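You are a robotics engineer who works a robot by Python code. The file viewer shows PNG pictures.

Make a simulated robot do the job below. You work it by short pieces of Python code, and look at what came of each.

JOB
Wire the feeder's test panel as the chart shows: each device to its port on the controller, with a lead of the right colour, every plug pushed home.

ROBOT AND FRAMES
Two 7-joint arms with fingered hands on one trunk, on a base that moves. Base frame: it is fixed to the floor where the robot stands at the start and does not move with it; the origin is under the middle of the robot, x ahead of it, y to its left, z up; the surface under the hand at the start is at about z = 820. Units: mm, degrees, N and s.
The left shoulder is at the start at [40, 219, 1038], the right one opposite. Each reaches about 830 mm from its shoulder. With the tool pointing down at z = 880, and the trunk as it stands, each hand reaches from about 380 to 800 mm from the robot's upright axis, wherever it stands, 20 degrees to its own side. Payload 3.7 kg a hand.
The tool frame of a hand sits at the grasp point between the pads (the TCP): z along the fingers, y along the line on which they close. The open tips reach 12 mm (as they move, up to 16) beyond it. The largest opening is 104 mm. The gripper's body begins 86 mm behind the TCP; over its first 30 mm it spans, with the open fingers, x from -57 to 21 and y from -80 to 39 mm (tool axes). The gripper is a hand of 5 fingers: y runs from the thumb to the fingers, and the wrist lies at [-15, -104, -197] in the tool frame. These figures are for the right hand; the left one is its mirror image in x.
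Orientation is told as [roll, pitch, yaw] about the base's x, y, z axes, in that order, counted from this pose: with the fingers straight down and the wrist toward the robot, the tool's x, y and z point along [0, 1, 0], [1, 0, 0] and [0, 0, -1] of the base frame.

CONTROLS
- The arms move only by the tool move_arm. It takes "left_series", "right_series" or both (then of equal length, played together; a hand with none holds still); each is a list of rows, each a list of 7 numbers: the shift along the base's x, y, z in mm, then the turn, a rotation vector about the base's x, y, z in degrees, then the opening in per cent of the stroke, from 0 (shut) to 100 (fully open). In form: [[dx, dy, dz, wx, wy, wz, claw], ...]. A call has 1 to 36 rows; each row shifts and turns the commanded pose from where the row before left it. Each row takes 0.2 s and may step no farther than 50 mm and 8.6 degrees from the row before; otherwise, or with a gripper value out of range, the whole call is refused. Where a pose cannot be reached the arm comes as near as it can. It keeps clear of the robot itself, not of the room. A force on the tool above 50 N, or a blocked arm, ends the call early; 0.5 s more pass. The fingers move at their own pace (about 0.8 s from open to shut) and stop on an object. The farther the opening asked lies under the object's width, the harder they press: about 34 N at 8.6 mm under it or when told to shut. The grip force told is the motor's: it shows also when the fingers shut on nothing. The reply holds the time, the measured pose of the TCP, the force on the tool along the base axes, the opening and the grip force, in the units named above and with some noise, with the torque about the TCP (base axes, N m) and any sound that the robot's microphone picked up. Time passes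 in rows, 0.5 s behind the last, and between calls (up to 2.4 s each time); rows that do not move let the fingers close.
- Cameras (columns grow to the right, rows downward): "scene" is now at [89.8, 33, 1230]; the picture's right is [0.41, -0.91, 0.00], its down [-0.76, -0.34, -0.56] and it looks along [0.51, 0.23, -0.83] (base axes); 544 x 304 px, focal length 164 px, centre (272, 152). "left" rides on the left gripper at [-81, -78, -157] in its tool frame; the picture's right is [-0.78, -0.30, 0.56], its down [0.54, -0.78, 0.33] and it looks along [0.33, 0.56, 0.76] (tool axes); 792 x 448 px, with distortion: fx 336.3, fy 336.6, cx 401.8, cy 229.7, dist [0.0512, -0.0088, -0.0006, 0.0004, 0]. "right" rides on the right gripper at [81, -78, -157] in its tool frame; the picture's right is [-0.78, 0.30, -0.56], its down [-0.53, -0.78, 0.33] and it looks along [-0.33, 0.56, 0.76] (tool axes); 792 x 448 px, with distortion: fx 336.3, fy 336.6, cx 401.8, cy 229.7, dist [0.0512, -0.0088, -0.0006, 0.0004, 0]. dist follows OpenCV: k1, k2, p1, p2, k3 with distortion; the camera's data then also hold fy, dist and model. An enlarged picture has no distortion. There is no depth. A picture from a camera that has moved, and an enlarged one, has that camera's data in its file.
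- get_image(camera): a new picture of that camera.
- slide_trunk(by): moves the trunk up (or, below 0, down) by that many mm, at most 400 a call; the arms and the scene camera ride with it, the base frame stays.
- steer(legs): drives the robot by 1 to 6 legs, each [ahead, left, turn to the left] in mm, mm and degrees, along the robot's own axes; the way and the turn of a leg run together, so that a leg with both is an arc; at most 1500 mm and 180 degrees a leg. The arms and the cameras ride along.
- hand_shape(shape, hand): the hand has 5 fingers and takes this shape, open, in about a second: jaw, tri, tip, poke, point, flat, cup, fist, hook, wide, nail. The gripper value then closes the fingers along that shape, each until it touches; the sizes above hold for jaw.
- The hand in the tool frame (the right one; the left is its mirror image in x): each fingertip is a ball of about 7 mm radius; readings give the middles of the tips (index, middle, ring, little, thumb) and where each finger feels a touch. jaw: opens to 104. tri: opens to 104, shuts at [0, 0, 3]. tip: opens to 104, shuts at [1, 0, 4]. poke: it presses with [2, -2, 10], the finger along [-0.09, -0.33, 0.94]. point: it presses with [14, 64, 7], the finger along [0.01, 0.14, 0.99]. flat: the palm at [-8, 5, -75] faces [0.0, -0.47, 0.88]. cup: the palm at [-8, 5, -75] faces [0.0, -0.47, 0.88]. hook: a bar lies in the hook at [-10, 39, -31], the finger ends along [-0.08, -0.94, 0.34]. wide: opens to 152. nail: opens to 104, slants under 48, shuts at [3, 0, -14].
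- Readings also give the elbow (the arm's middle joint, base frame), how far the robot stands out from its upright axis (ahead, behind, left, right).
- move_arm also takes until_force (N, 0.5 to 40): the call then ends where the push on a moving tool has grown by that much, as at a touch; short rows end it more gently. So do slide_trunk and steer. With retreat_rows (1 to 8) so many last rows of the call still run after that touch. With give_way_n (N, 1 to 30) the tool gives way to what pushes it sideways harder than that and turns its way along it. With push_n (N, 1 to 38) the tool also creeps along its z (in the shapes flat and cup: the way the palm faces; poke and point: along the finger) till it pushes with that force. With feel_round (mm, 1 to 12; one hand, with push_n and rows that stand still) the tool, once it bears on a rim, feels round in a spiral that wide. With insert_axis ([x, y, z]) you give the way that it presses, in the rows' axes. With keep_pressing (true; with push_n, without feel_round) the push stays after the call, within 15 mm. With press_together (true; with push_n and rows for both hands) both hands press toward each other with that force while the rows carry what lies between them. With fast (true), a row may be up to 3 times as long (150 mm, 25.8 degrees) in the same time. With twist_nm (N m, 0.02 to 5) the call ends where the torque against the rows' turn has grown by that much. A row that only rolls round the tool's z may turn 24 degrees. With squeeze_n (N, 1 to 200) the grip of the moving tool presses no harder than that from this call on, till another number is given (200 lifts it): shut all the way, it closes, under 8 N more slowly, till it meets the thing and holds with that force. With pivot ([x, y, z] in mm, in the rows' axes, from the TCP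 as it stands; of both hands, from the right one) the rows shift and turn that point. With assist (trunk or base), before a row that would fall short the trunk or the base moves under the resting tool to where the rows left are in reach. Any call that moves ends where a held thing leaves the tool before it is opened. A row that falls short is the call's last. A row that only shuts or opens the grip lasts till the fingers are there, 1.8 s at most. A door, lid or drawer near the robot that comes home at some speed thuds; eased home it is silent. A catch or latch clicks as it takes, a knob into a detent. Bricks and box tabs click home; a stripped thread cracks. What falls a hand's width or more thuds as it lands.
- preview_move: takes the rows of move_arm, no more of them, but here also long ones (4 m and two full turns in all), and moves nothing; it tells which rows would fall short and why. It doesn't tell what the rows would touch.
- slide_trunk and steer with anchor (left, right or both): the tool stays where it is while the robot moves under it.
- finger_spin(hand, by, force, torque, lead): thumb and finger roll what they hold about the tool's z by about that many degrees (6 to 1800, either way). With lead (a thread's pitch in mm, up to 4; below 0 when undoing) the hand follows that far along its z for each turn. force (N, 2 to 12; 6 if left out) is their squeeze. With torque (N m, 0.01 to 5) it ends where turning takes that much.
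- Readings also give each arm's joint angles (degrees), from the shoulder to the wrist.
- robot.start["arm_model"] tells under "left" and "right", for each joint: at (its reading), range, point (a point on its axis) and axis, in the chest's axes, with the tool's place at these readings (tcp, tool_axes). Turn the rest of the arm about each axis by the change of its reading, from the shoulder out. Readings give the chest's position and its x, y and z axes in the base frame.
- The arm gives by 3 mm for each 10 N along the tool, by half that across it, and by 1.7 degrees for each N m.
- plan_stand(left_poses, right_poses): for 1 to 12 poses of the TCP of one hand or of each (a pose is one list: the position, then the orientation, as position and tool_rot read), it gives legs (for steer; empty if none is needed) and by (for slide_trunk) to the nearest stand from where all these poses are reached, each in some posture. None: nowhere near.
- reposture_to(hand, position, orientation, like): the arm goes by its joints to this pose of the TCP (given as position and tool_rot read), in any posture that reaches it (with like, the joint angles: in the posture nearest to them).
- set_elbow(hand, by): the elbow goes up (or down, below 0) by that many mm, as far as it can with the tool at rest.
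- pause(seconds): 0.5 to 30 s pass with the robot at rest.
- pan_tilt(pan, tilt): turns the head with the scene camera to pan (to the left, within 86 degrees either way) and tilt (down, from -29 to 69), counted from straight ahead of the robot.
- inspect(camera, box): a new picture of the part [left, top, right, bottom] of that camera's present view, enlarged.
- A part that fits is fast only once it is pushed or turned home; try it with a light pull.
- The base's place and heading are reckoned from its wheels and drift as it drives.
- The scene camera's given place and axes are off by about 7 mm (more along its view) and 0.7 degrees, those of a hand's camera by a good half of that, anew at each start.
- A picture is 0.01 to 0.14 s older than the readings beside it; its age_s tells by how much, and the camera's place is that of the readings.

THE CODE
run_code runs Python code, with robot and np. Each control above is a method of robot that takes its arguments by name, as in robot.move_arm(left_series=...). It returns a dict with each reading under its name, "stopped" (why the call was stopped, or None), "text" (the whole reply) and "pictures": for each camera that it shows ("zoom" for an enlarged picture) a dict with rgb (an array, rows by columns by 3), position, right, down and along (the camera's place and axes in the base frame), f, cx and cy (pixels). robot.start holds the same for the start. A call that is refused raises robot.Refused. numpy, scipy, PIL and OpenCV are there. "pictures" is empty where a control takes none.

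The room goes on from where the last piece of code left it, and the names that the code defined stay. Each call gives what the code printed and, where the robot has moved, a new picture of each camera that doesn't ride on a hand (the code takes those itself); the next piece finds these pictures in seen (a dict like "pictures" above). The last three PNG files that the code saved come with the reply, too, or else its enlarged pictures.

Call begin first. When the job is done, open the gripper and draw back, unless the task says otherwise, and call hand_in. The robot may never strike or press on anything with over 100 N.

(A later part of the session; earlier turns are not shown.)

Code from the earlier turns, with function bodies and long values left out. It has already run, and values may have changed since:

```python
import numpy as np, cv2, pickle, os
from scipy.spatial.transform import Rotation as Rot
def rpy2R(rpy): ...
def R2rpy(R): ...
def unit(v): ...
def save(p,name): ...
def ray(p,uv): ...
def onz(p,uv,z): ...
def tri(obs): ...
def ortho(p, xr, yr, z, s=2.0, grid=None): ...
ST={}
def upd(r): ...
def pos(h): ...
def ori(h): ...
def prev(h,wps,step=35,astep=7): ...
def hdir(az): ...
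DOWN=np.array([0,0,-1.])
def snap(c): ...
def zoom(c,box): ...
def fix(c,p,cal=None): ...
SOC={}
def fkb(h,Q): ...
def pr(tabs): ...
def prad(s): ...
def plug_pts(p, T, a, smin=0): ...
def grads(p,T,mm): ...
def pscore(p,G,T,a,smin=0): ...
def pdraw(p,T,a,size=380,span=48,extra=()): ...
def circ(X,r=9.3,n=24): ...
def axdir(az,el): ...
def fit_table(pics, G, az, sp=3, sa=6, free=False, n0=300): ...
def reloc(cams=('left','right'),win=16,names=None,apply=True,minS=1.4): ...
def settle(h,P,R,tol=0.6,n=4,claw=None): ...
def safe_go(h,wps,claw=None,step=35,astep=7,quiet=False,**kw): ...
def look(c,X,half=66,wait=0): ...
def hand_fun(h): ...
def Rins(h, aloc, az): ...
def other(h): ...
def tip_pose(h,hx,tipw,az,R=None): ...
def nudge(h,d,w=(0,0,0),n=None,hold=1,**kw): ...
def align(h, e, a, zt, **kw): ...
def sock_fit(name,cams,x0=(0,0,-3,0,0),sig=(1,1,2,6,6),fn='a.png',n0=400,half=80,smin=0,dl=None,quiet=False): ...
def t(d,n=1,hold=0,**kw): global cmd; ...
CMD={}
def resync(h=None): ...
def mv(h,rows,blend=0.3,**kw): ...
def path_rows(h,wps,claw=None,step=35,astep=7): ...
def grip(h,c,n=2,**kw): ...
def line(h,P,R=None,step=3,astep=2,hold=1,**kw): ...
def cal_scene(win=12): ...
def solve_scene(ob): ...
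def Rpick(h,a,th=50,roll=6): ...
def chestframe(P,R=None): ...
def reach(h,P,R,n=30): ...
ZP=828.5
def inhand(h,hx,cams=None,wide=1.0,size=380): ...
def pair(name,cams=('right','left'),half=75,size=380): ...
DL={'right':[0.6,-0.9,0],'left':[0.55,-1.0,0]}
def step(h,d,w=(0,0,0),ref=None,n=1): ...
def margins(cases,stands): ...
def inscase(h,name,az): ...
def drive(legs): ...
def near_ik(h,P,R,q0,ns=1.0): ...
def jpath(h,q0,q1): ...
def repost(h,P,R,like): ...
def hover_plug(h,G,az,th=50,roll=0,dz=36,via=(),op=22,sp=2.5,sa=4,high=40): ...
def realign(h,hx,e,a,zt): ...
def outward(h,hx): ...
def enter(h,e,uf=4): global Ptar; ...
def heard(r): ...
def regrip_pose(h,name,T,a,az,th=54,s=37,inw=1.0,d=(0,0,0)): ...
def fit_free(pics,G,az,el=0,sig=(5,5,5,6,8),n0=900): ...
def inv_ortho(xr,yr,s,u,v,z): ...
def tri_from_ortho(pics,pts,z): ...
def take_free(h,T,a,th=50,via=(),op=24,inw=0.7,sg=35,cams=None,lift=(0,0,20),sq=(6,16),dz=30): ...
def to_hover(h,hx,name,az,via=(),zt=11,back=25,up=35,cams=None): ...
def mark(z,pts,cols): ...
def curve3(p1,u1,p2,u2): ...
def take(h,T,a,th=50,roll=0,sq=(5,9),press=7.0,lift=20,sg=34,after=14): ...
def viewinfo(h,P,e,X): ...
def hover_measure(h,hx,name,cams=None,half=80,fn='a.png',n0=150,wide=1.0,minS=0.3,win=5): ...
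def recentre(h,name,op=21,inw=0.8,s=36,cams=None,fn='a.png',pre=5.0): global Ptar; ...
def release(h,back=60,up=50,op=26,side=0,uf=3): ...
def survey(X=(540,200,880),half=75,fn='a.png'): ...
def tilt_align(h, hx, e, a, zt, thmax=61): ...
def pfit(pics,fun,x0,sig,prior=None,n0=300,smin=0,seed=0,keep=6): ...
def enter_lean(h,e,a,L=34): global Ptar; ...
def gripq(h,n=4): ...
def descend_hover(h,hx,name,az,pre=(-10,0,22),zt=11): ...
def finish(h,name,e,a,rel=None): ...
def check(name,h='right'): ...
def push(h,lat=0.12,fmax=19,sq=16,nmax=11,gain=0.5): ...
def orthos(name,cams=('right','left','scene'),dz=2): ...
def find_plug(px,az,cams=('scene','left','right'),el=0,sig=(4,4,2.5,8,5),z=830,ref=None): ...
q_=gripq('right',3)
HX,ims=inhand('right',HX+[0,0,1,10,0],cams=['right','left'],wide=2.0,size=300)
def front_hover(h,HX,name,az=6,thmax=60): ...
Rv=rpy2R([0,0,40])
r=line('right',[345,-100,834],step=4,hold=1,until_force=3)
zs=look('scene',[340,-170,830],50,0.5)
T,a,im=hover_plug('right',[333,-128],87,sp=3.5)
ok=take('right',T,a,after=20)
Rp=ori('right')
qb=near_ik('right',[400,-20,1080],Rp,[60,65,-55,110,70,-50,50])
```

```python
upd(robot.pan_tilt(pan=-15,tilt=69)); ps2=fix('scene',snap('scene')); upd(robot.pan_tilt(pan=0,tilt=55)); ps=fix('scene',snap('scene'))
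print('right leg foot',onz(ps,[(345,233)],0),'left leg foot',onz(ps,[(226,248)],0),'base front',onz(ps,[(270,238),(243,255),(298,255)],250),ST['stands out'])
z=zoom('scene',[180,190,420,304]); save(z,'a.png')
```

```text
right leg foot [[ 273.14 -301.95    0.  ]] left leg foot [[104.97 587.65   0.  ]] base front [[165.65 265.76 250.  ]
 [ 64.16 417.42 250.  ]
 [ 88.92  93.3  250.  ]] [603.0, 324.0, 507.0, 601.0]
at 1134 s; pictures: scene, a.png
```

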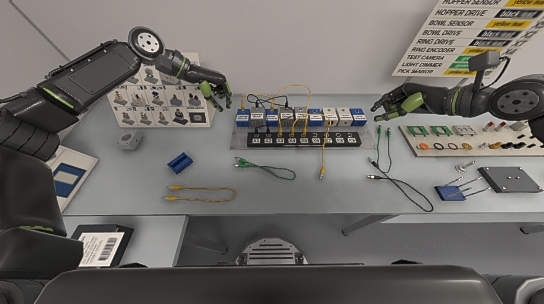

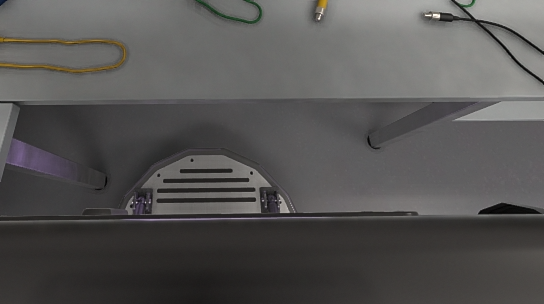

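```python
safe_go('left',[([440,480,1050],rpy2R([-15,-10,-55]))],quiet=True)
safe_go('right',[([400,60,1080],None)],quiet=True)
drive([[0,-115,0]])
IM=reloc(cams=('left',),win=8)
ob,_=cal_scene(win=8); solve_scene(ob)
Rp=Rpick('right',hdir(88),50,0)
print(prev('right',[([320,-133,905],Rp),([334,-133,825],Rp)])['text'].split('\n')[0])
T,a,im=hover_plug('right',[334,-130],88,sp=4)
ok=take('right',T,a,after=20)
q_=gripq('right',3)
HX,ims=inhand('right',[0,0.3,5,50,0],cams=['right'],size=380); print(ST['right_elbow'])
save(np.concatenate([im]+ims,1),'b.png')
if ok and q_>12.3:
    safe_go('right',[([335,-150,950],None),([340,-150,1200],None)],step=24,quiet=True)
    safe_go('right',[([345,-120,1345],None),([345,10,1345],None)],step=13,quiet=True)
    upd(robot.pause(seconds=2.5)); print(ST['right_grip_width'],ST['right_gripper_force'],ST['right_joint angles'])
    pl=fix('left',snap('left')); ps=fix('scene',snap('scene'))
    save(np.concatenate([pl['rgb'],cv2.resize(ps['rgb'],(802,448))],1),'a.png')
```

```text
drive None [-57.6, 131.2, 5.0] []
left [1.02 1.3  0.  ] 14
reloc [ 1.04  1.46 -0.04] n 10 res 0.1830297614457856
scene cal [ 1.77 -8.42 -7.25 -0.59  0.37  0.43] 16 0.09805260158055865
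every row is in reach
plug [ 334.18 -129.72   86.96] score 64 q [77.4, 94.7, -118.6, 122.5, 44.8, -3.7, 76.3] elbow [16.9, -406.0, 1183.1]
touch at [ 334.8 -133.1  832.4] rel [0.81 0.25 1.54] True rot err [-0.09  0.2   0.04]
pressed [ 0.71 -0.05  1.24] F 8.1 [[-4.2, 18.5, 11.1], None, None, None, [-5.7, -21.4, 11.7]]
closed 5 10.8 5.0 [[-1.2, 9.0, 7.0], None, None, None, [-0.8, -11.2, 6.2]] [0.95, -0.64, 7.04]
closed 9 8.6 8.8 [[0.5, 8.6, 5.8], None, None, None, [-0.1, -10.3, 5.6]] [-0.18, -1.0, 7.02]
lifted 8.7 4.0 [1.2, 10.9, 3.2] [0.6, -12.9, 3.2] 
firm 8.2 8.9 [[1.4, 6.2, 3.4], None, None, None, [0.8, -7.9, 2.4]]
  contacts [1.   7.33 3.67] [ 1.3  -6.83  3.17] span 14.2 gf 8.9
in hand [ 0.71  0.06 10.05 51.98 -0.44] score 51 outward 5.5 held at 38.1 w 7.7 gf 9.2
[38.9, -403.1, 1175.2]
PREVIEW: right hand would fall short: row 5, 6, 7, 8, 9, 10, 11, 12, 14, 16, 18, 20, 22 (row 5: joint 2, 7 at its end (1 is at the shoulder); short by 13.0 mm and 1.0 degrees; another posture of the arm reaches the last pose; with assist the robot looks for a place from which the rows are in reach)
Traceback (most recent call last):
  File "code144", line 16, in <module>
    safe_go('right',[([345,-120,1345],None),([345,10,1345],None)],step=13,quiet=True)
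    ~~~~~~~^^^^^^^^^^^^^^^^^^^^^^^^^^^^^^^^^^^^^^^^^^^^^^^^^^^^^^^^^^^^^^^^^^^^^^^^^^
  File "code21", line 7, in safe_go
    print('PREVIEW:',pv['text'].split('\n')[0]); raise RuntimeError('not reachable')
                                                 ^^^^^^^^^^^^^^^^^^^^^^^^^^^^^^^^^^^
RuntimeError: not reachable
at 1161 s; pictures: scene, b.png
```

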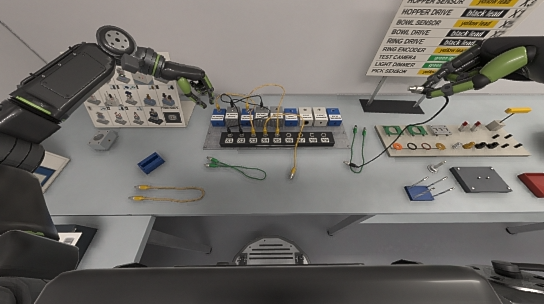

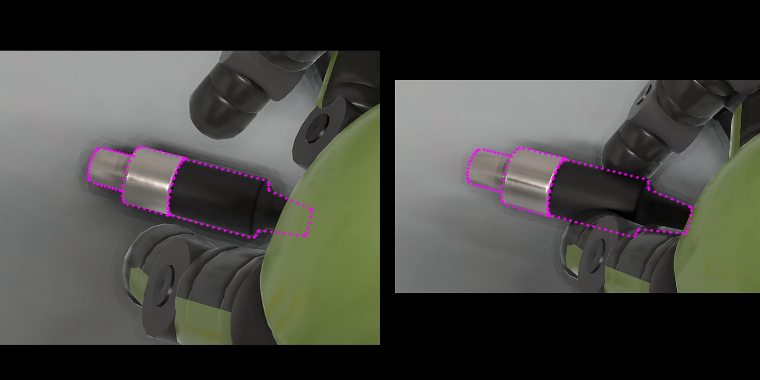

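```python
print(ST['right_joint angles'],ST['right_elbow'])
Tl,al=hand_fun('right')[1](HX); Ri=Rins('right',al,30); Rp=ori('right')
def slerp(Ra,Rb,t): return Rot.from_rotvec(Rot.from_matrix(Rb@Ra.T).as_rotvec()*t).as_matrix()@Ra
for t in (0.25,0.5,0.75,1.0):
    Rm=slerp(Rp,Ri,t)
    P,R=tip_pose('right',HX,SOC['X7']+[0,0,11],30)
    print(t,prev('right',[([350,-140,1230],Rm),([345,-120,1345],Rm),([345,10,1345],Rm),([345,10,1270],Rm),([380,-120,1130],Rm),([440,-50,1000],Ri),(P,Ri)])['text'].split('\n')[0][:170])
```

```text
[18.0, 147.0, -28.2, 120.6, 15.0, 34.6, 159.7] [-46.5, -275.0, 1440.6]
0.25 right hand would fall short: row 20 (row 20: joint 1, 2 at its end (1 is at the shoulder); short by 13.0 mm and 0.0 degrees; another posture of the arm reaches the last p
0.5 every row is in reach
0.75 every row is in reach
1.0 every row is in reach
at 1161 s; pictures: scene
```

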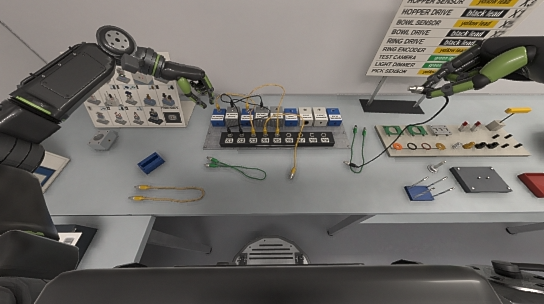

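```python
Rm=slerp(Rp,Ri,0.5)
safe_go('right',[([350,-140,1230],Rm),([345,-120,1345],Rm),([345,10,1345],Rm)],step=13,astep=6,quiet=True)
upd(robot.pause(seconds=2.5)); print(ST['right_grip_width'],ST['right_gripper_force'],ST['right_joint angles'],ST['right_elbow'])
pl=fix('left',snap('left')); ps=fix('scene',snap('scene'))
save(np.concatenate([pl['rgb'],cv2.resize(ps['rgb'],(802,448))],1),'a.png')
```

```text
8.5 8.9 [11.0, 138.5, 18.5, 111.9, -1.0, 35.1, 137.8] [-12.3, -295.9, 1426.3]
at 1173 s; pictures: scene, a.png
```

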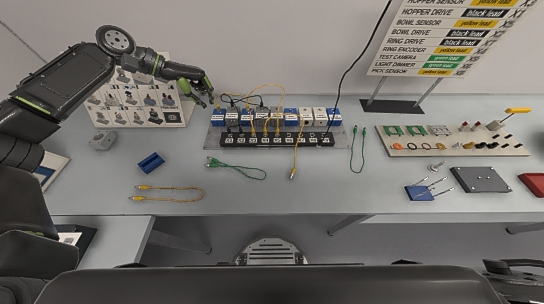

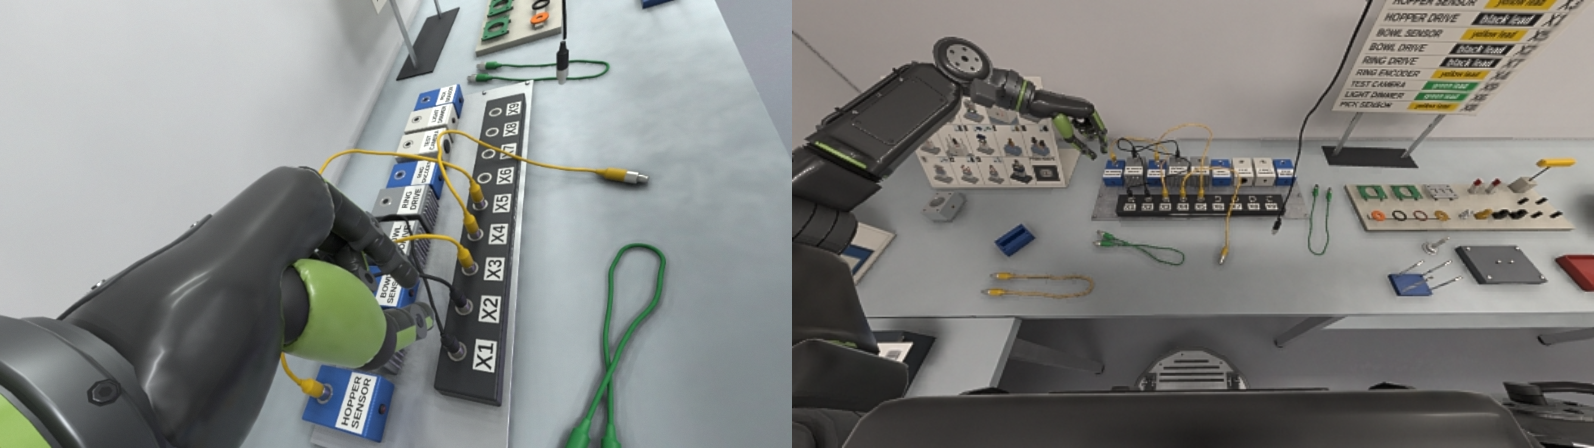

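```python
Xh,e_=tri([(pl,(562,82)),(ps,(327,159))]); print(Xh,e_)
off=pos('right')-Xh; P1=np.array([320,-10,822])+off; print(P1)
P,R=tip_pose('right',HX,SOC['X7']+[0,0,11],30)
W=[(P1+[0,0,25],None),(P1+[0,0,-3],None),(P1+[5,-50,-35],None),(P1+[40,-130,-150],None),([440,-70,1020],Ri),(P+[-15,-45,25],Ri),(P,Ri)]
print(prev('right',W)['text'].split('\n')[0])
safe_go('right',W[:2],step=10,quiet=True)
safe_go('right',W[2:4],step=16,quiet=True)
safe_go('right',W[4:6],step=20,astep=5)
safe_go('left',[([470,290,1070],rpy2R([-15,-10,-50]))],quiet=True)
HX,ims=inhand('right',HX+[0,0,-2,5,0],cams=['right','left'],wide=2.0,size=300)
pl=fix('left',snap('left')); pr_=fix('right',snap('right')); save(np.concatenate([pl['rgb'],pr_['rgb']],1),'a.png'); save(np.concatenate(ims,1),'b.png')
```

```text
[401.68 -56.34 872.01] [18.06 18.06]
[ 261.92   55.64 1295.79]
every row is in reach
right t 1188.3 P [482.8, -1.9, 932.0] rpy [-51.9, -0.5, 119.6] F [-0.7, 0.7, 0.6] T [0.03, 0.02, -0.02] w 8.1 gf 9.1 q [36.7, 51.7, -38.2, 98.0, -75.8, 53.1, 64.6] 
   > right_touch: [[1.4, 7.0, 4.1], -, -, -, [1.5, -6.6, 3.7]]
   > right joints allow a turn about the tool's z of: [240.0, -170.0]
   elbow [156.0, -316.7, 1034.4]
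in hand [-5.91  1.04  5.42 38.88 -9.83] score 52 outward 7.0 held at 31.2 w 8.1 gf 8.9
at 1190 s; pictures: scene, a.png, b.png
```

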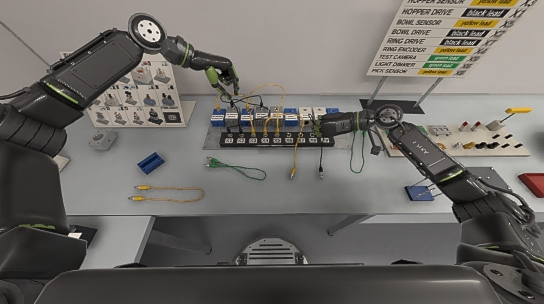

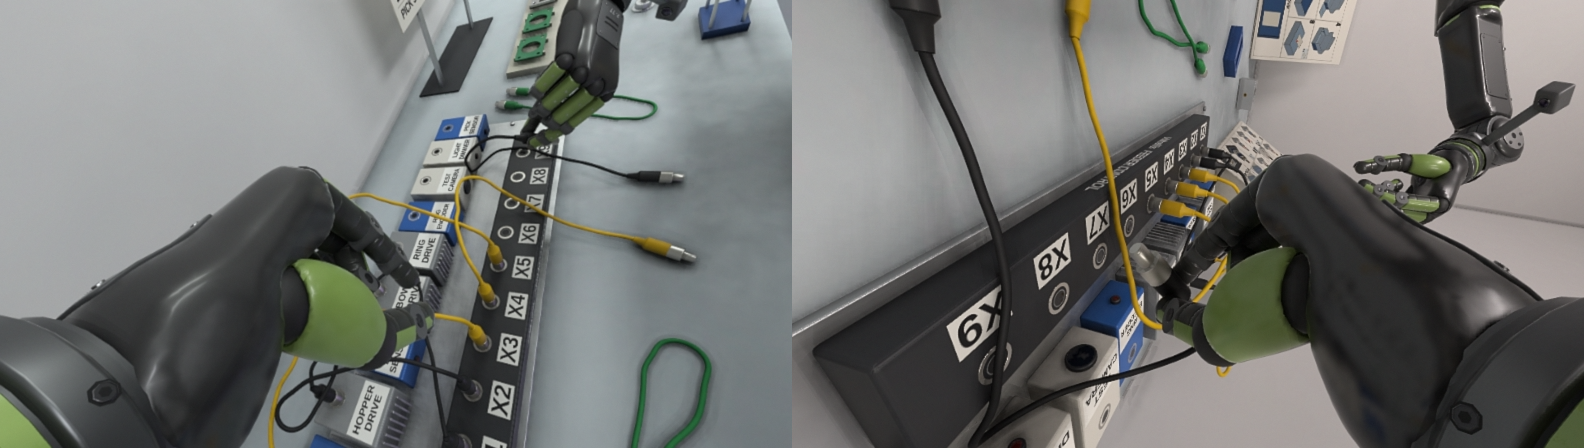

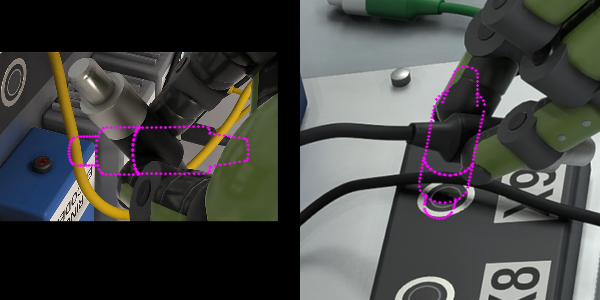

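```python
gripq('right',2)
HX,ims=inhand('right',[0,0.3,6,112,0],cams=['right','left'],wide=2.5,size=300); save(np.concatenate(ims,1),'b.png')
def Rhold(h,hx,az):
    # hand orientation with the held plug level, pointing to az, pinch line level
    al=hand_fun(h)[1](np.array(hx))[1]; g=unit(np.array([0,0,1.])-al*al[2]); g=unit(np.cross(al,np.cross(g,al)))
    A=np.array([al,g,np.cross(al,g)]).T; B=np.array([hdir(az),DOWN,np.cross(hdir(az),DOWN)]).T; return B@A.T
for az in (100,140,180):
    Rd=Rhold('right',HX,az); print(az,R2rpy(Rd),prev('right',[([440,-60,980],None),([385,-100,930],Rd),([385,-100,832],Rd)])['text'].split('\n')[0][:150])
```

```text
contacts [1.3  7.15 3.75] [ 1.1 -7.1  3.2] span 14.3 gf 9.1
in hand [  4.56  -1.06   5.01 112.27   2.87] score 85 outward 3.1 held at 36.5 w 8.1 gf 9.3
100 [-22.21   1.17  12.87] right hand would fall short: row 17, 18, 19, 20, 21, 22 (row 17: joint 5, 7 at its end (1 is at the shoulder); short by 3.0 mm and 4.0 degrees; anothe
140 [-22.21   1.17  52.87] every row is in reach
180 [-22.21   1.17  92.87] every row is in reach
at 1192 s; pictures: scene, b.png
```

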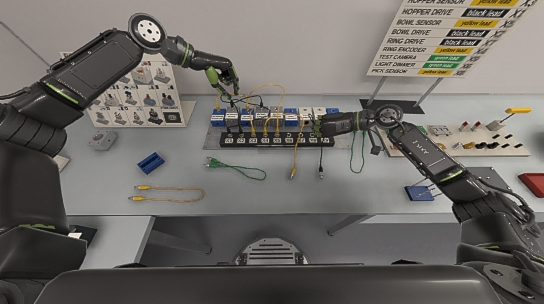

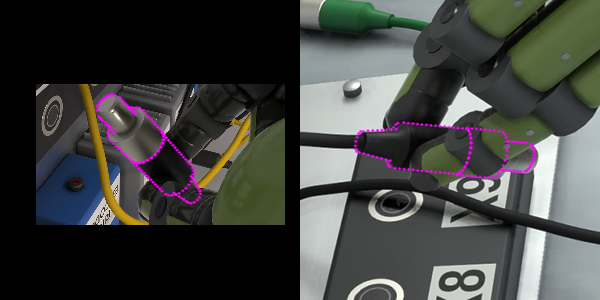

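```python
def put_down(h,hx,G,az,via=()):
    Rd=Rhold(h,hx,az); Pg=np.array([G[0],G[1],ZP])-Rd@np.array(hx[:3])
    safe_go(h,list(via)+[(Pg+[0,0,95],Rd),(Pg+[0,0,14],Rd)],step=20,astep=6,quiet=True)
    r=line(h,Pg+[0,0,-6],Rd,step=2.5,hold=0,until_force=2); print('down',pos(h)-Pg,bool(r['stopped']))
    grip(h,24); line(h,CMD[h][0]+[0,0,25],step=5,hold=0); line(h,CMD[h][0]+[0,0,70],step=20,hold=0)
put_down('right',HX,[345,-100],178,via=[([440,-60,980],None)])
safe_go('right',[([420,-130,1030],rpy2R([15,0,70]))],quiet=True); print(ST['right_joint angles'])
zs=look('scene',[420,-40,830],62,0.5)
save(ortho(zs,(250,600),(-240,160),ZP,1.8,50),'a.png')
```

```text
down [-0.21 -0.22 -1.54] True
[59.1, 58.3, -38.7, 86.3, -72.6, 93.0, 145.4]
at 1206 s; pictures: scene, a.png
```

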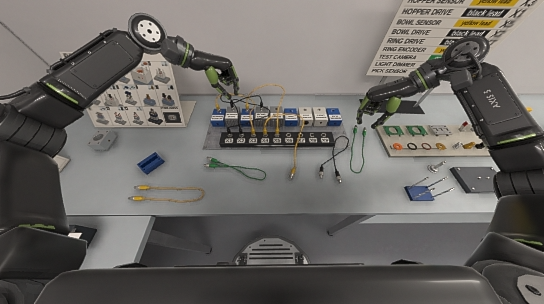

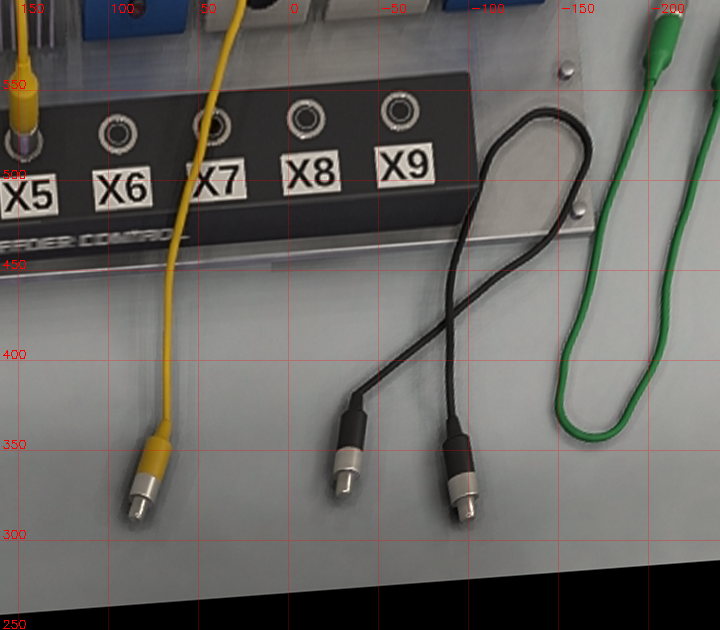

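```python
def unflip(h,P,R):
    q=np.array(ST[h+'_joint angles']); 
    qb=near_ik(h,P,R,[70,50,-70,100,100,-70,-10]); jp=np.linspace(q,qb,12); p=fkb(h,jp)[0]@np.array(ST['chest axes'])+ST['chest position']
    print('path box',p.min(0).round(0),p.max(0).round(0)); return qb,p
Rm=rpy2R([25,0,80]); Pm=[400,-110,1080]
safe_go('right',[(Pm,None)],quiet=True)
qb,p=unflip('right',Pm,Rm)
if p[:,2].min()>1020 and p[:,0].max()<650: repost('right',Pm,Rm,qb)
Rp=Rpick('right',hdir(186),50,0)
print(prev('right',[([345,-110,905],Rp),([348,-95,825],Rp)])['text'].split('\n')[0])
```

```text
err 0.000 margin 21 q [ 92.  58. -80.  78. 132. -94. -40.] elbow [ 209. -333. 1196.] wrist [ 477. -230. 1252.]
path box [ 400. -138. 1061.] [ 663.   -9. 1325.]
every row is in reach
at 1207 s; pictures: scene
```

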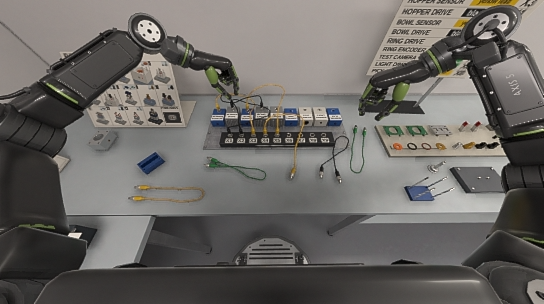

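```python
import inspect as _i, datetime
pl,pr_,zs=survey((450,50,840),110)
ps=fix('scene',snap('scene'))
save(cv2.resize(ps['rgb'],None,fx=2.5,fy=2.5,interpolation=cv2.INTER_CUBIC),'c.png')
print(pos('right'),R2rpy(ori('right')),pos('left'))
```

```text
[ 400.8 -110.6 1079.2] [14.9 -0.4 69.9] [ 469.2  289.7 1071.9]
at 1207 s; pictures: scene, a.png, b.png, c.png
```

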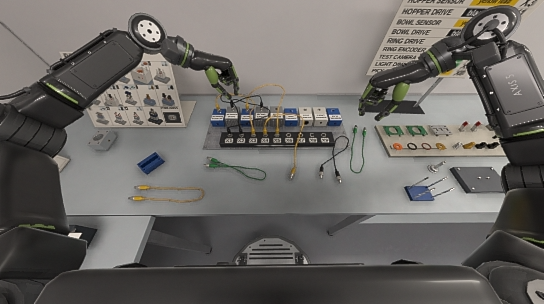

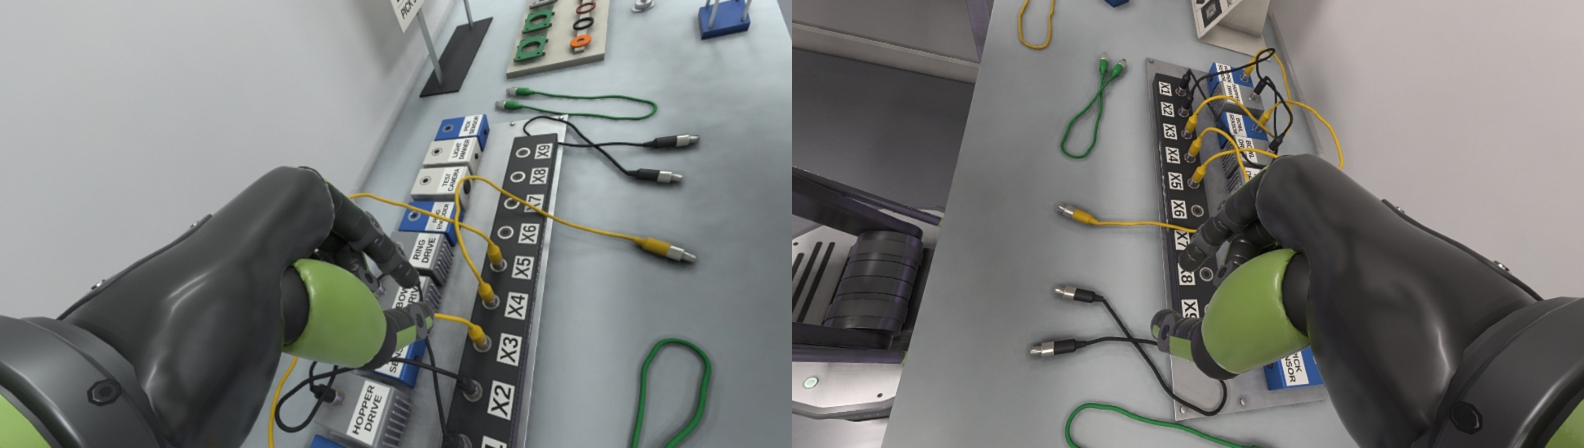

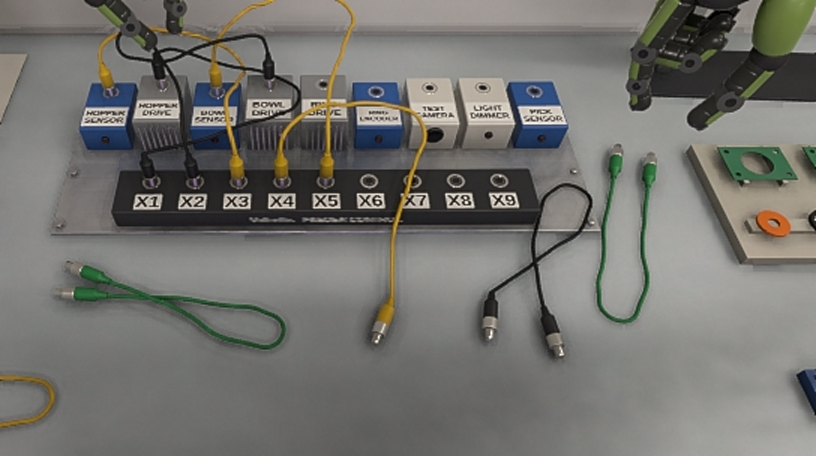

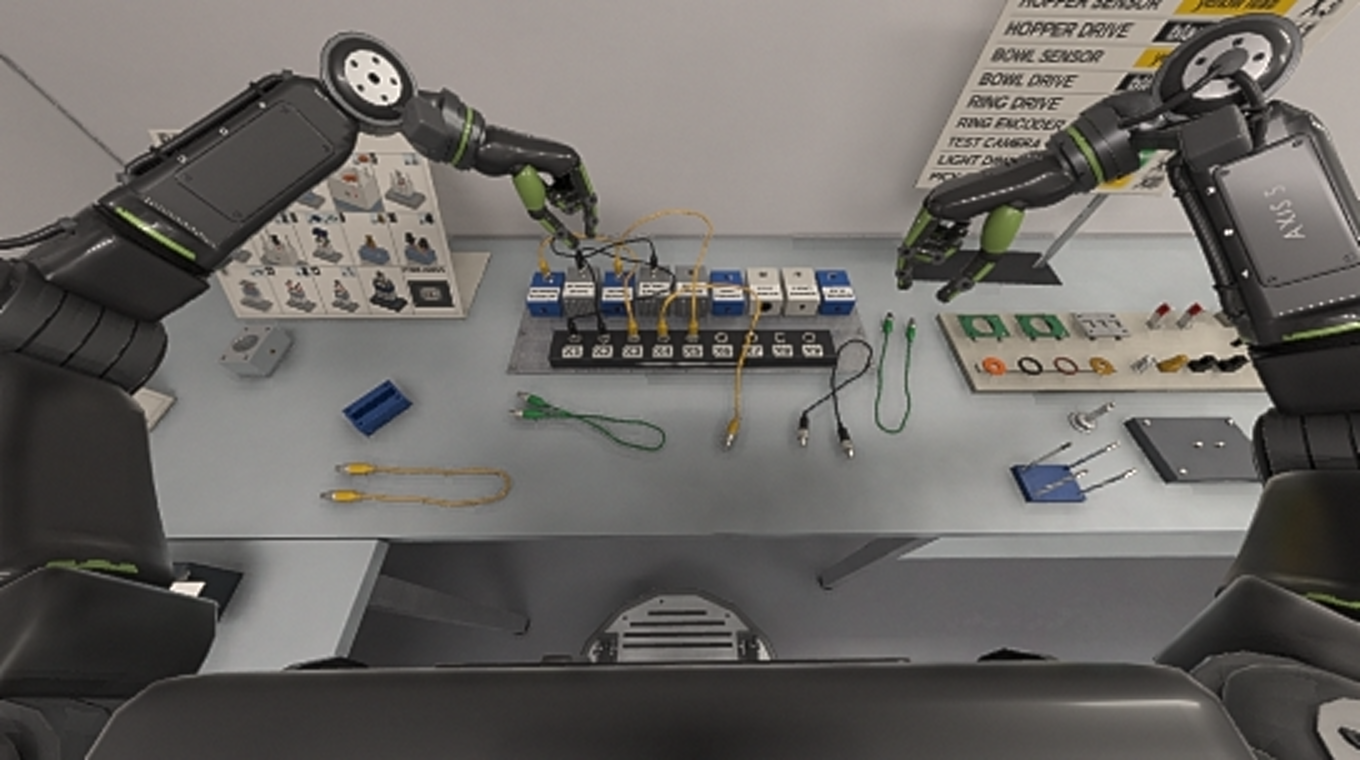

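```python
T,a,im=hover_plug('right',[345,-95],186,sp=3.5,high=70)
pl=snap('left')
save(np.concatenate([im,cv2.resize(pl['rgb'],(672,380))],1),'a.png')
```

```text
plug [345.64 -96.77 189.56] score 62 q [56.0, 45.6, -63.7, 65.1, -64.0, 103.8, 120.7] elbow [219.5, -285.0, 1064.8]
at 1211 s; pictures: scene, a.png
```

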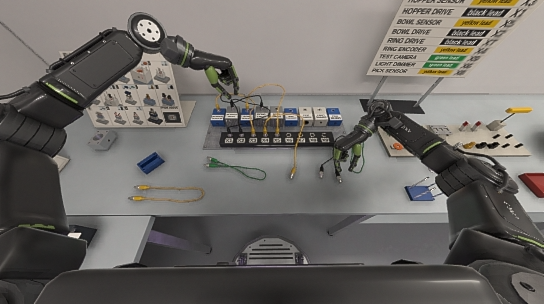

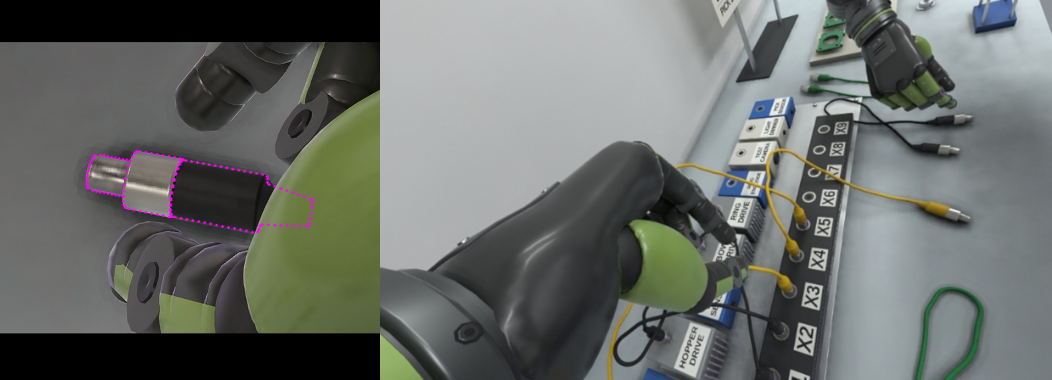

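```python
ok=take('right',T,a,after=20)
print(ok)
if ok:
    gripq('right',3)
    HX,ims=inhand('right',[0,0.3,5,50,0],cams=['right'])
    pl=snap('left')
    save(np.concatenate([ims[0],cv2.resize(pl['rgb'],(672,380))],1),'a.png')
```

```text
touch at [349.1 -96.  831.9] rel [-0.12  0.16  1.04] True rot err [-0.21  0.07 -0.26]
pressed [1.68 0.26 0.64] F 8.1 [[-3.6, 15.0, 10.3], None, None, None, [-4.1, -16.6, 11.1]]
closed 5 16.8 5.1 [[-1.9, 10.0, 6.8], None, None, None, [-1.8, -11.9, 6.9]] [0.08, -0.08, 7.32]
closed 9 14.5 9.2 [[-1.4, 8.0, 5.6], None, None, None, [-0.7, -10.0, 5.0]] [-0.37, -0.03, 7.33]
lifted 14.9 4.4 [0.4, 12.1, 4.2] [0.4, -13.1, 1.9] 
firm 11.6 9.1 [[1.1, 6.8, 3.8], None, None, None, [0.4, -6.5, 3.3]]
True
  contacts [0.53 6.9  4.13] [ 1.17 -7.07  3.3 ] span 14.0 gf 9.1
in hand [ 2.75  0.48  6.97 45.63 -1.56] score 61 outward 2.0 held at 37.6 w 11.6 gf 9.1
at 1226 s; pictures: scene, a.png
```

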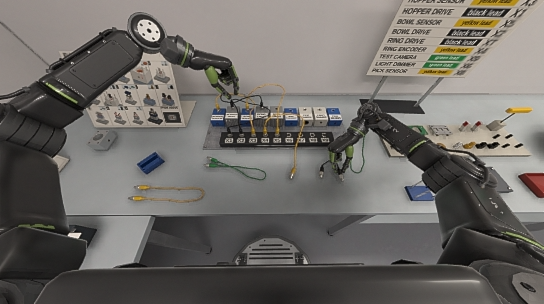

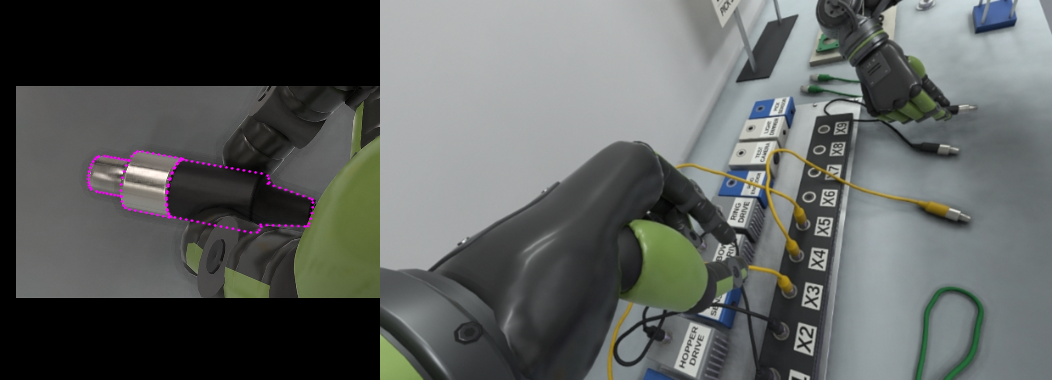

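```python
h='right'
Tl,al=hand_fun(h)[1](HX); Ri=Rins(h,al,20)
P,R=tip_pose(h,HX,SOC['X7']+[-8,-38,50],20)
print(P,R2rpy(R))
R0=ori(h); P0=pos(h)
wps=[(P0+[15,0,60],R0),(0.5*(P0+P)+[0,-10,60],slerp(R0,R,0.5)),(P,R)]
pv=prev(h,wps,20,6); print(pv['text'][:400])
```

```text
[495.94   6.84 946.23] [-45.63  -1.56 108.47]
every row is in reach
right fingertips at the last pose, as now bent (base frame): [[495.0, 18.0, 943.0], [463.0, -7.0, 993.0], [470.0, -8.0, 1010.0], [475.0, -7.0, 1022.0], [501.0, -5.0, 943.0]]
at 1226 s; pictures: scene
```

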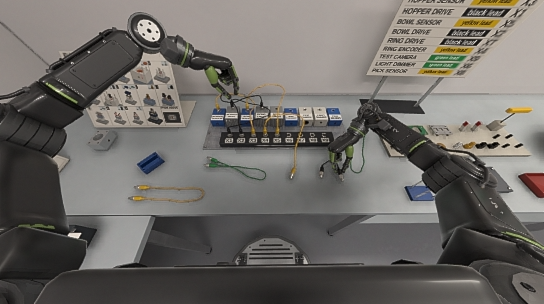

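```python
safe_go(h,wps,step=20,astep=6)
HX,ims=inhand(h,HX,cams=['right','left'],wide=1.5)
pl=snap('left'); pr_=snap('right')
save(np.concatenate([np.concatenate([pl['rgb'],pr_['rgb']],1),np.concatenate(ims+[np.zeros((380,1584-760,3),np.uint8)],1)],0),'a.png')
```

```text
right t 1230.6 P [496.9, 7.1, 947.3] rpy [-45.8, -1.5, 108.2] F [-0.3, 0.2, 0.6] T [-0.01, 0.01, 0.01] w 11.6 gf 8.7 q [49.0, 54.2, -52.1, 101.5, -84.9, 44.9, 89.3] 
   > right_touch: [[1.7, 7.1, 4.2], -, -, -, [1.7, -7.4, 3.2]]
   > right joints allow a turn about the tool's z of: [100.0, -210.0]
   elbow [177.6, -323.7, 1068.3]
in hand [ 1.72 -2.4   5.81 40.48  2.73] score 37 outward 1.9 held at 35.8 w 11.6 gf 9.0
at 1231 s; pictures: scene, a.png
```

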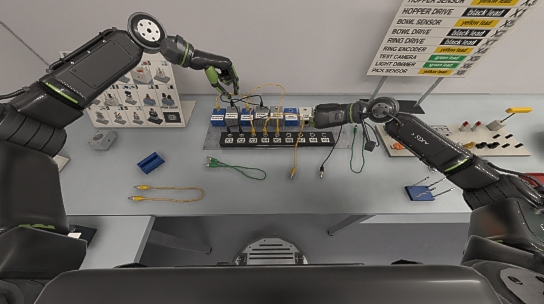

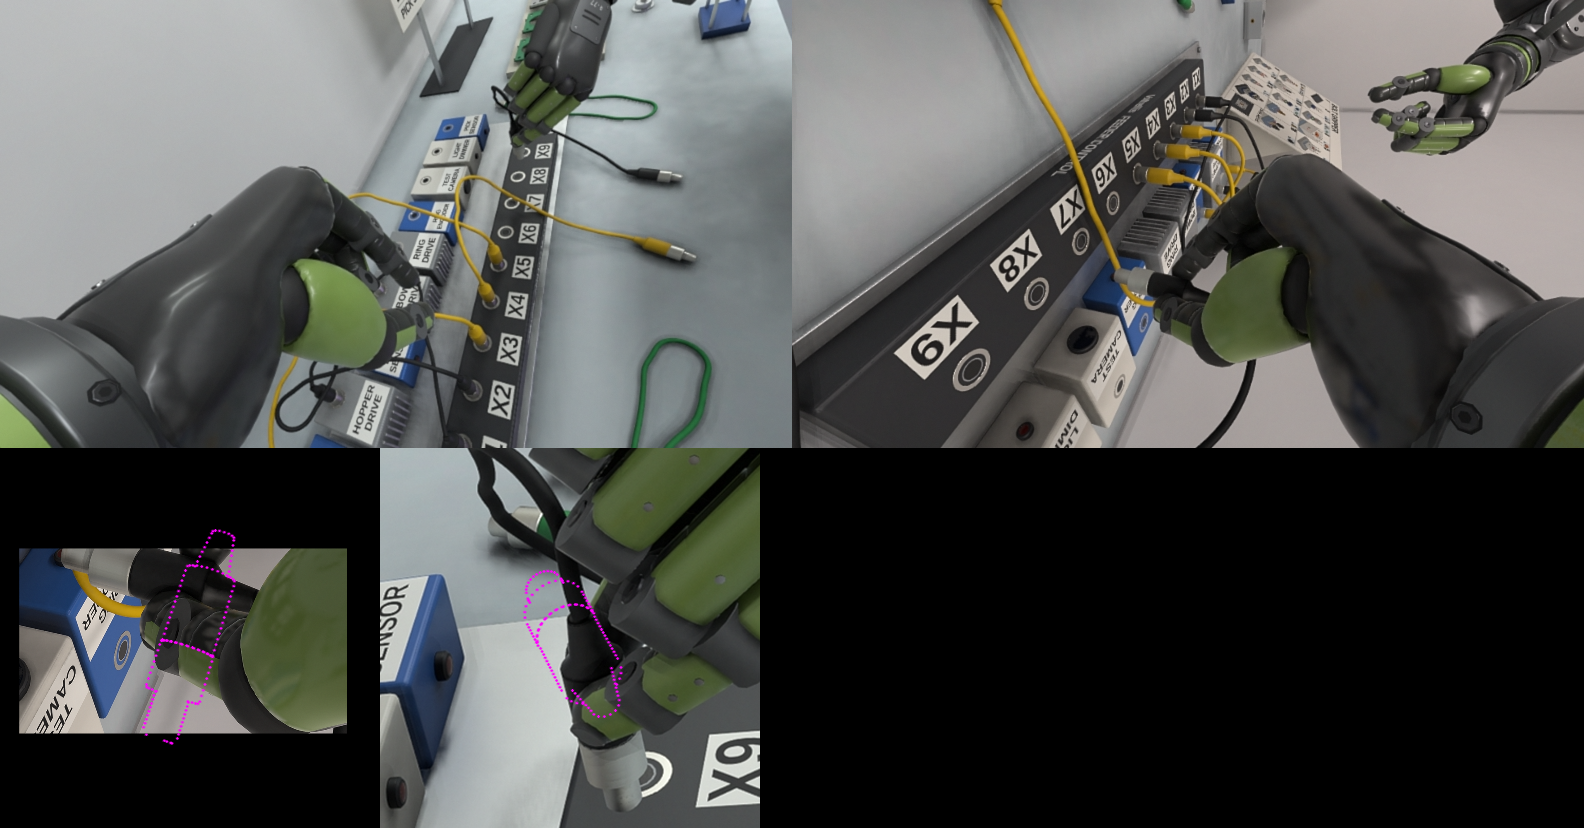

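```python
import types
for n,f in list(globals().items()):
    if isinstance(f,types.FunctionType):
        names=set(f.__code__.co_names)
        for c in f.__code__.co_consts:
            if isinstance(c,types.CodeType): names|=set(c.co_names)
        hit=names&{'R0','P0','R','P','Ri','h','wps','pv','al','Tl','T','a','im','ims','ok','pl','pr_','zs','ps','f','n','e'}
        if hit: print(n,hit)
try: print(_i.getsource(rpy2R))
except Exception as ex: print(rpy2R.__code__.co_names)
```

```text
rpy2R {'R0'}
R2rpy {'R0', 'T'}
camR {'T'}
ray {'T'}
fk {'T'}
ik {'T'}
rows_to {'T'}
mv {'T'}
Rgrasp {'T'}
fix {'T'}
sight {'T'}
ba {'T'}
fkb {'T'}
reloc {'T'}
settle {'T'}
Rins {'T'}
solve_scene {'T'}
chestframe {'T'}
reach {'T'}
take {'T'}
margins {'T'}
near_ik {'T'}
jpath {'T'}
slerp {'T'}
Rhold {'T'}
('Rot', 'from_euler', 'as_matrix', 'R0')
at 1231 s; pictures: none, as the robot has not moved
```

```python
R0=np.array([[0,1,0],[1,0,0],[0,0,-1]],float).T
upd(robot.pause(seconds=0.5))
print(R2rpy(ori(h)),R2rpy(CMD[h][1]),CMD[h][0],pos(h), R2rpy(CMD['left'][1]),R2rpy(ori('left')))
HX,ims=inhand(h,[2.75,0.48,6.97,45.63,-1.56],cams=['right','left'],wide=1.5)
save(np.concatenate(ims,1),'a.png')
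```

```text
[-45.6  -1.5 108.3] [-33.44  24.68 123.86] [496.22   6.92 946.55] [496.6   6.8 947.2] [-15.    -9.91 -50.03] [-15.1  -9.8 -50. ]
in hand [ 4.59  0.93  7.19 47.05  1.03] score 127 outward 1.1 held at 39.1 w 10.4 gf 8.7
at 1232 s; pictures: scene, a.png
```

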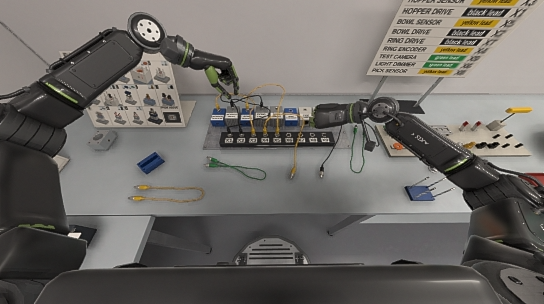

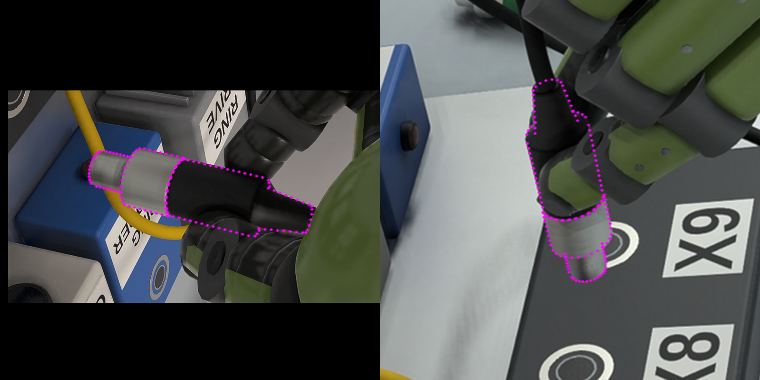

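```python
resync(h); print(R2rpy(CMD[h][1]),CMD[h][0])
P,R=tip_pose(h,HX,SOC['X7']+[-2,-28,8],20)
r=line(h,P+[0,0,12],R,step=6,hold=0); 
r=line(h,P,R,step=4,hold=0,until_force=3); print(r['stopped'],r[h+'_wrist_force'])
P,R=tip_pose(h,HX,SOC['X7']+[0,4,8],20)
r=line(h,P,R,step=4,hold=0,until_force=3); print(r['stopped'],r[h+'_wrist_force'])
P,R=tip_pose(h,HX,SOC['X7']+[0,0,9],20)
r=line(h,P,R,step=4,hold=1)
HX,e,a=hover_measure(h,HX,'X7',wide=1.4); print(outward(h,HX))
```

```text
[-45.6  -1.5 108.3] [496.6   6.8 947.2]
None [-0.5, -0.3, -0.7]
None [-0.1, -0.1, -0.2]
  ring right 4.43 [-0.63 -0.42]  ring left 2.79 [-0.99  0.53]
  hx [ 3.46 -0.12  7.24 47.45  1.03] score 106 tip-socket [ 0.21  0.12 11.04] axis [-0. -0. -1.]
(np.float64(1.946587995640502), np.float64(38.07120639489515))
at 1239 s; pictures: scene, a.png
```

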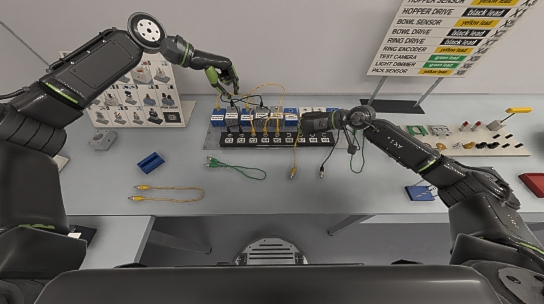

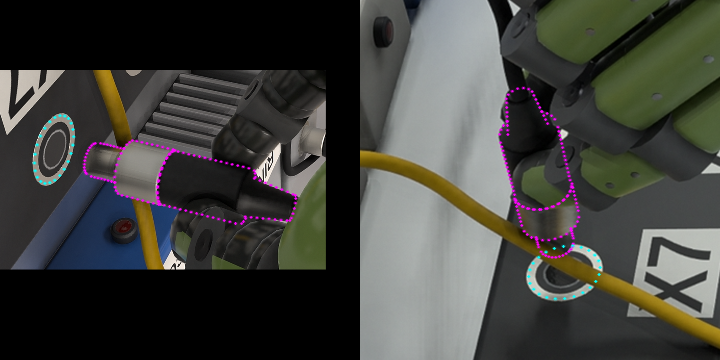

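```python
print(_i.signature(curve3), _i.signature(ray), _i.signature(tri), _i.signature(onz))
S=SOC['X7']
zr=look('right',S+[0,0,20],70); zl=look('left',S+[0,0,20],60)
def ymask(z):
    hsv=cv2.cvtColor(np.ascontiguousarray(z['rgb']),cv2.COLOR_RGB2HSV)
    return (hsv[...,0]>15)&(hsv[...,0]<32)&(hsv[...,1]>130)&(hsv[...,2]>60)
def pj(z,X):
    d=np.atleast_2d(X)-z['position']; 
    return np.c_[z['cx']+z['f']*(d@z['right'])/(d@z['along']), z['cy']+z['f']*(d@z['down'])/(d@z['along'])]
from scipy.ndimage import distance_transform_edt as edt, map_coordinates as mc
DT=[edt(ymask(z)) for z in (zr,zl)]
for dx in (-30,-20,-12,12,20,30):
    g=np.mgrid[-20:25:0.5,0:50:0.5].reshape(2,-1).T
    X=S+np.c_[np.full(len(g),dx),g]
    sc=np.ones(len(g))
    for z,D,c in zip((zr,zl),DT,('right','left')):
        u=pj(z,X+DL[c]); sc*=mc(D,[u[:,1],u[:,0]],order=1)
    k=sc.argmax(); print(dx,g[k],round(sc[k],1))
save(np.concatenate([zr['rgb'],zl['rgb']],1) if zr['rgb'].shape[0]==zl['rgb'].shape[0] else zr['rgb'],'a.png')
```

```text
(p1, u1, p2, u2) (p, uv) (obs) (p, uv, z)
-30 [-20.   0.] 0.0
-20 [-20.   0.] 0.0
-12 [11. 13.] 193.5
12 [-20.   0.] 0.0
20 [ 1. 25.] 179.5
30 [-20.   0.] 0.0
at 1239 s; pictures: a.png
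```

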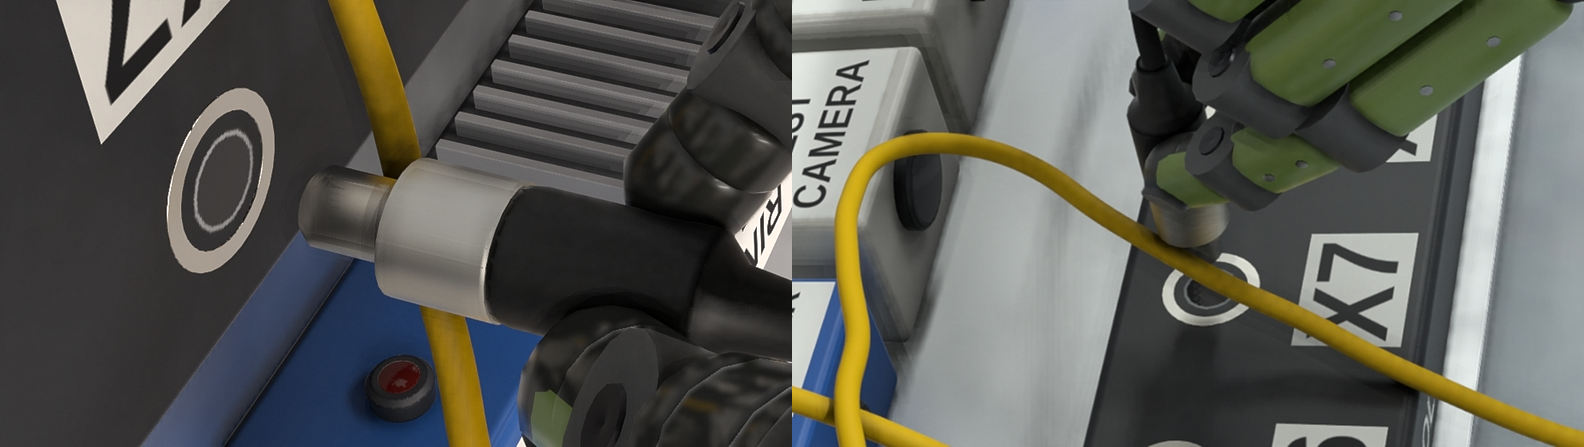

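```python
Pt=pos(h)-e; Rk=CMD[h][1]
line(h,Pt+[0,-18,11],Rk,step=5,hold=0)
line(h,Pt+[0,-18,3.5],Rk,step=3,hold=0,until_force=3)
r=line(h,Pt+[0,14,3.5],Rk,step=4,hold=0,until_force=3); print(r['stopped'],r[h+'_wrist_force'])
r=line(h,Pt+[0,0,3.5],Rk,step=4,hold=1); print(r['stopped'],r[h+'_wrist_force'])
HX,e,a=hover_measure(h,HX,'X7',wide=1.2); print(outward(h,HX))
```

```text
None [0.3, -0.3, -0.8]
None [-0.6, 0.1, -0.5]
  ring right 3.51 [-0.92 -1.86]  ring left 1.92 [-1.06  0.61]
  hx [ 3.45 -0.1   5.67 46.71  0.78] score 93 tip-socket [-0.33  0.51  4.42] axis [ 0.01 -0.   -1.  ]
(np.float64(0.7963107149568479), np.float64(36.970322844712065))
at 1246 s; pictures: scene, a.png
```

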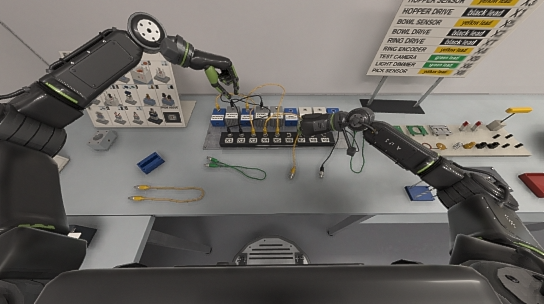

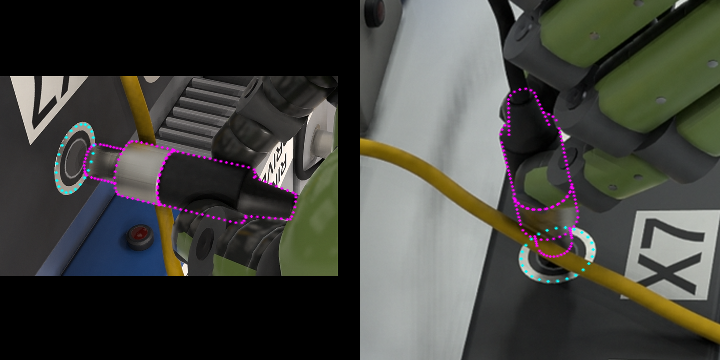

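```python
DL['right']=np.array([-0.63,-0.42,0]); DL['left']=np.array([-0.99,0.53,0])
ok=finish(h,'X7',np.array([-0.15,0.2,3.9]),a,rel=dict(back=60,up=50,op=23)); print(ok)
check('X7')
```

```text
above [ 0.35 -1.1   2.5 ] 11.6
  entered [-0.25 -0.8  -6.1 ] stopped True [-0.2, -0.4, -0.7] 13.5 5.1
  pre-push 5.0 N at -7.3
  tip-socket [ 1.47 -1.22 -5.77] lean x,y [-1.33 -2.39] score 82
  regrip shift f 2.0 y -1.9 z -3.0
  closed 10.3 15.8 [[8.0, 7.0, 3.4], None, None, None, [1.8, -5.9, 1.3]] [-0.21, 2.31, 1.46]
  push -5.2:4.7(1.3,-0.0) -5.3:6.5(0.8,-0.1) -5.8:9.3(0.8,0.0) -7.8:11.5(0.2,0.3) -13.1:8.8(0.7,-0.4) ['heard: snap'] | w 9.9 
  seat force [0.15, 0.08, 9.66] unloaded [-0.41, -1.98, 2.64] 
  clear [0.1, 1.1, 1.4]  
True
at 1272 s; pictures: scene, a.png, b.png
```

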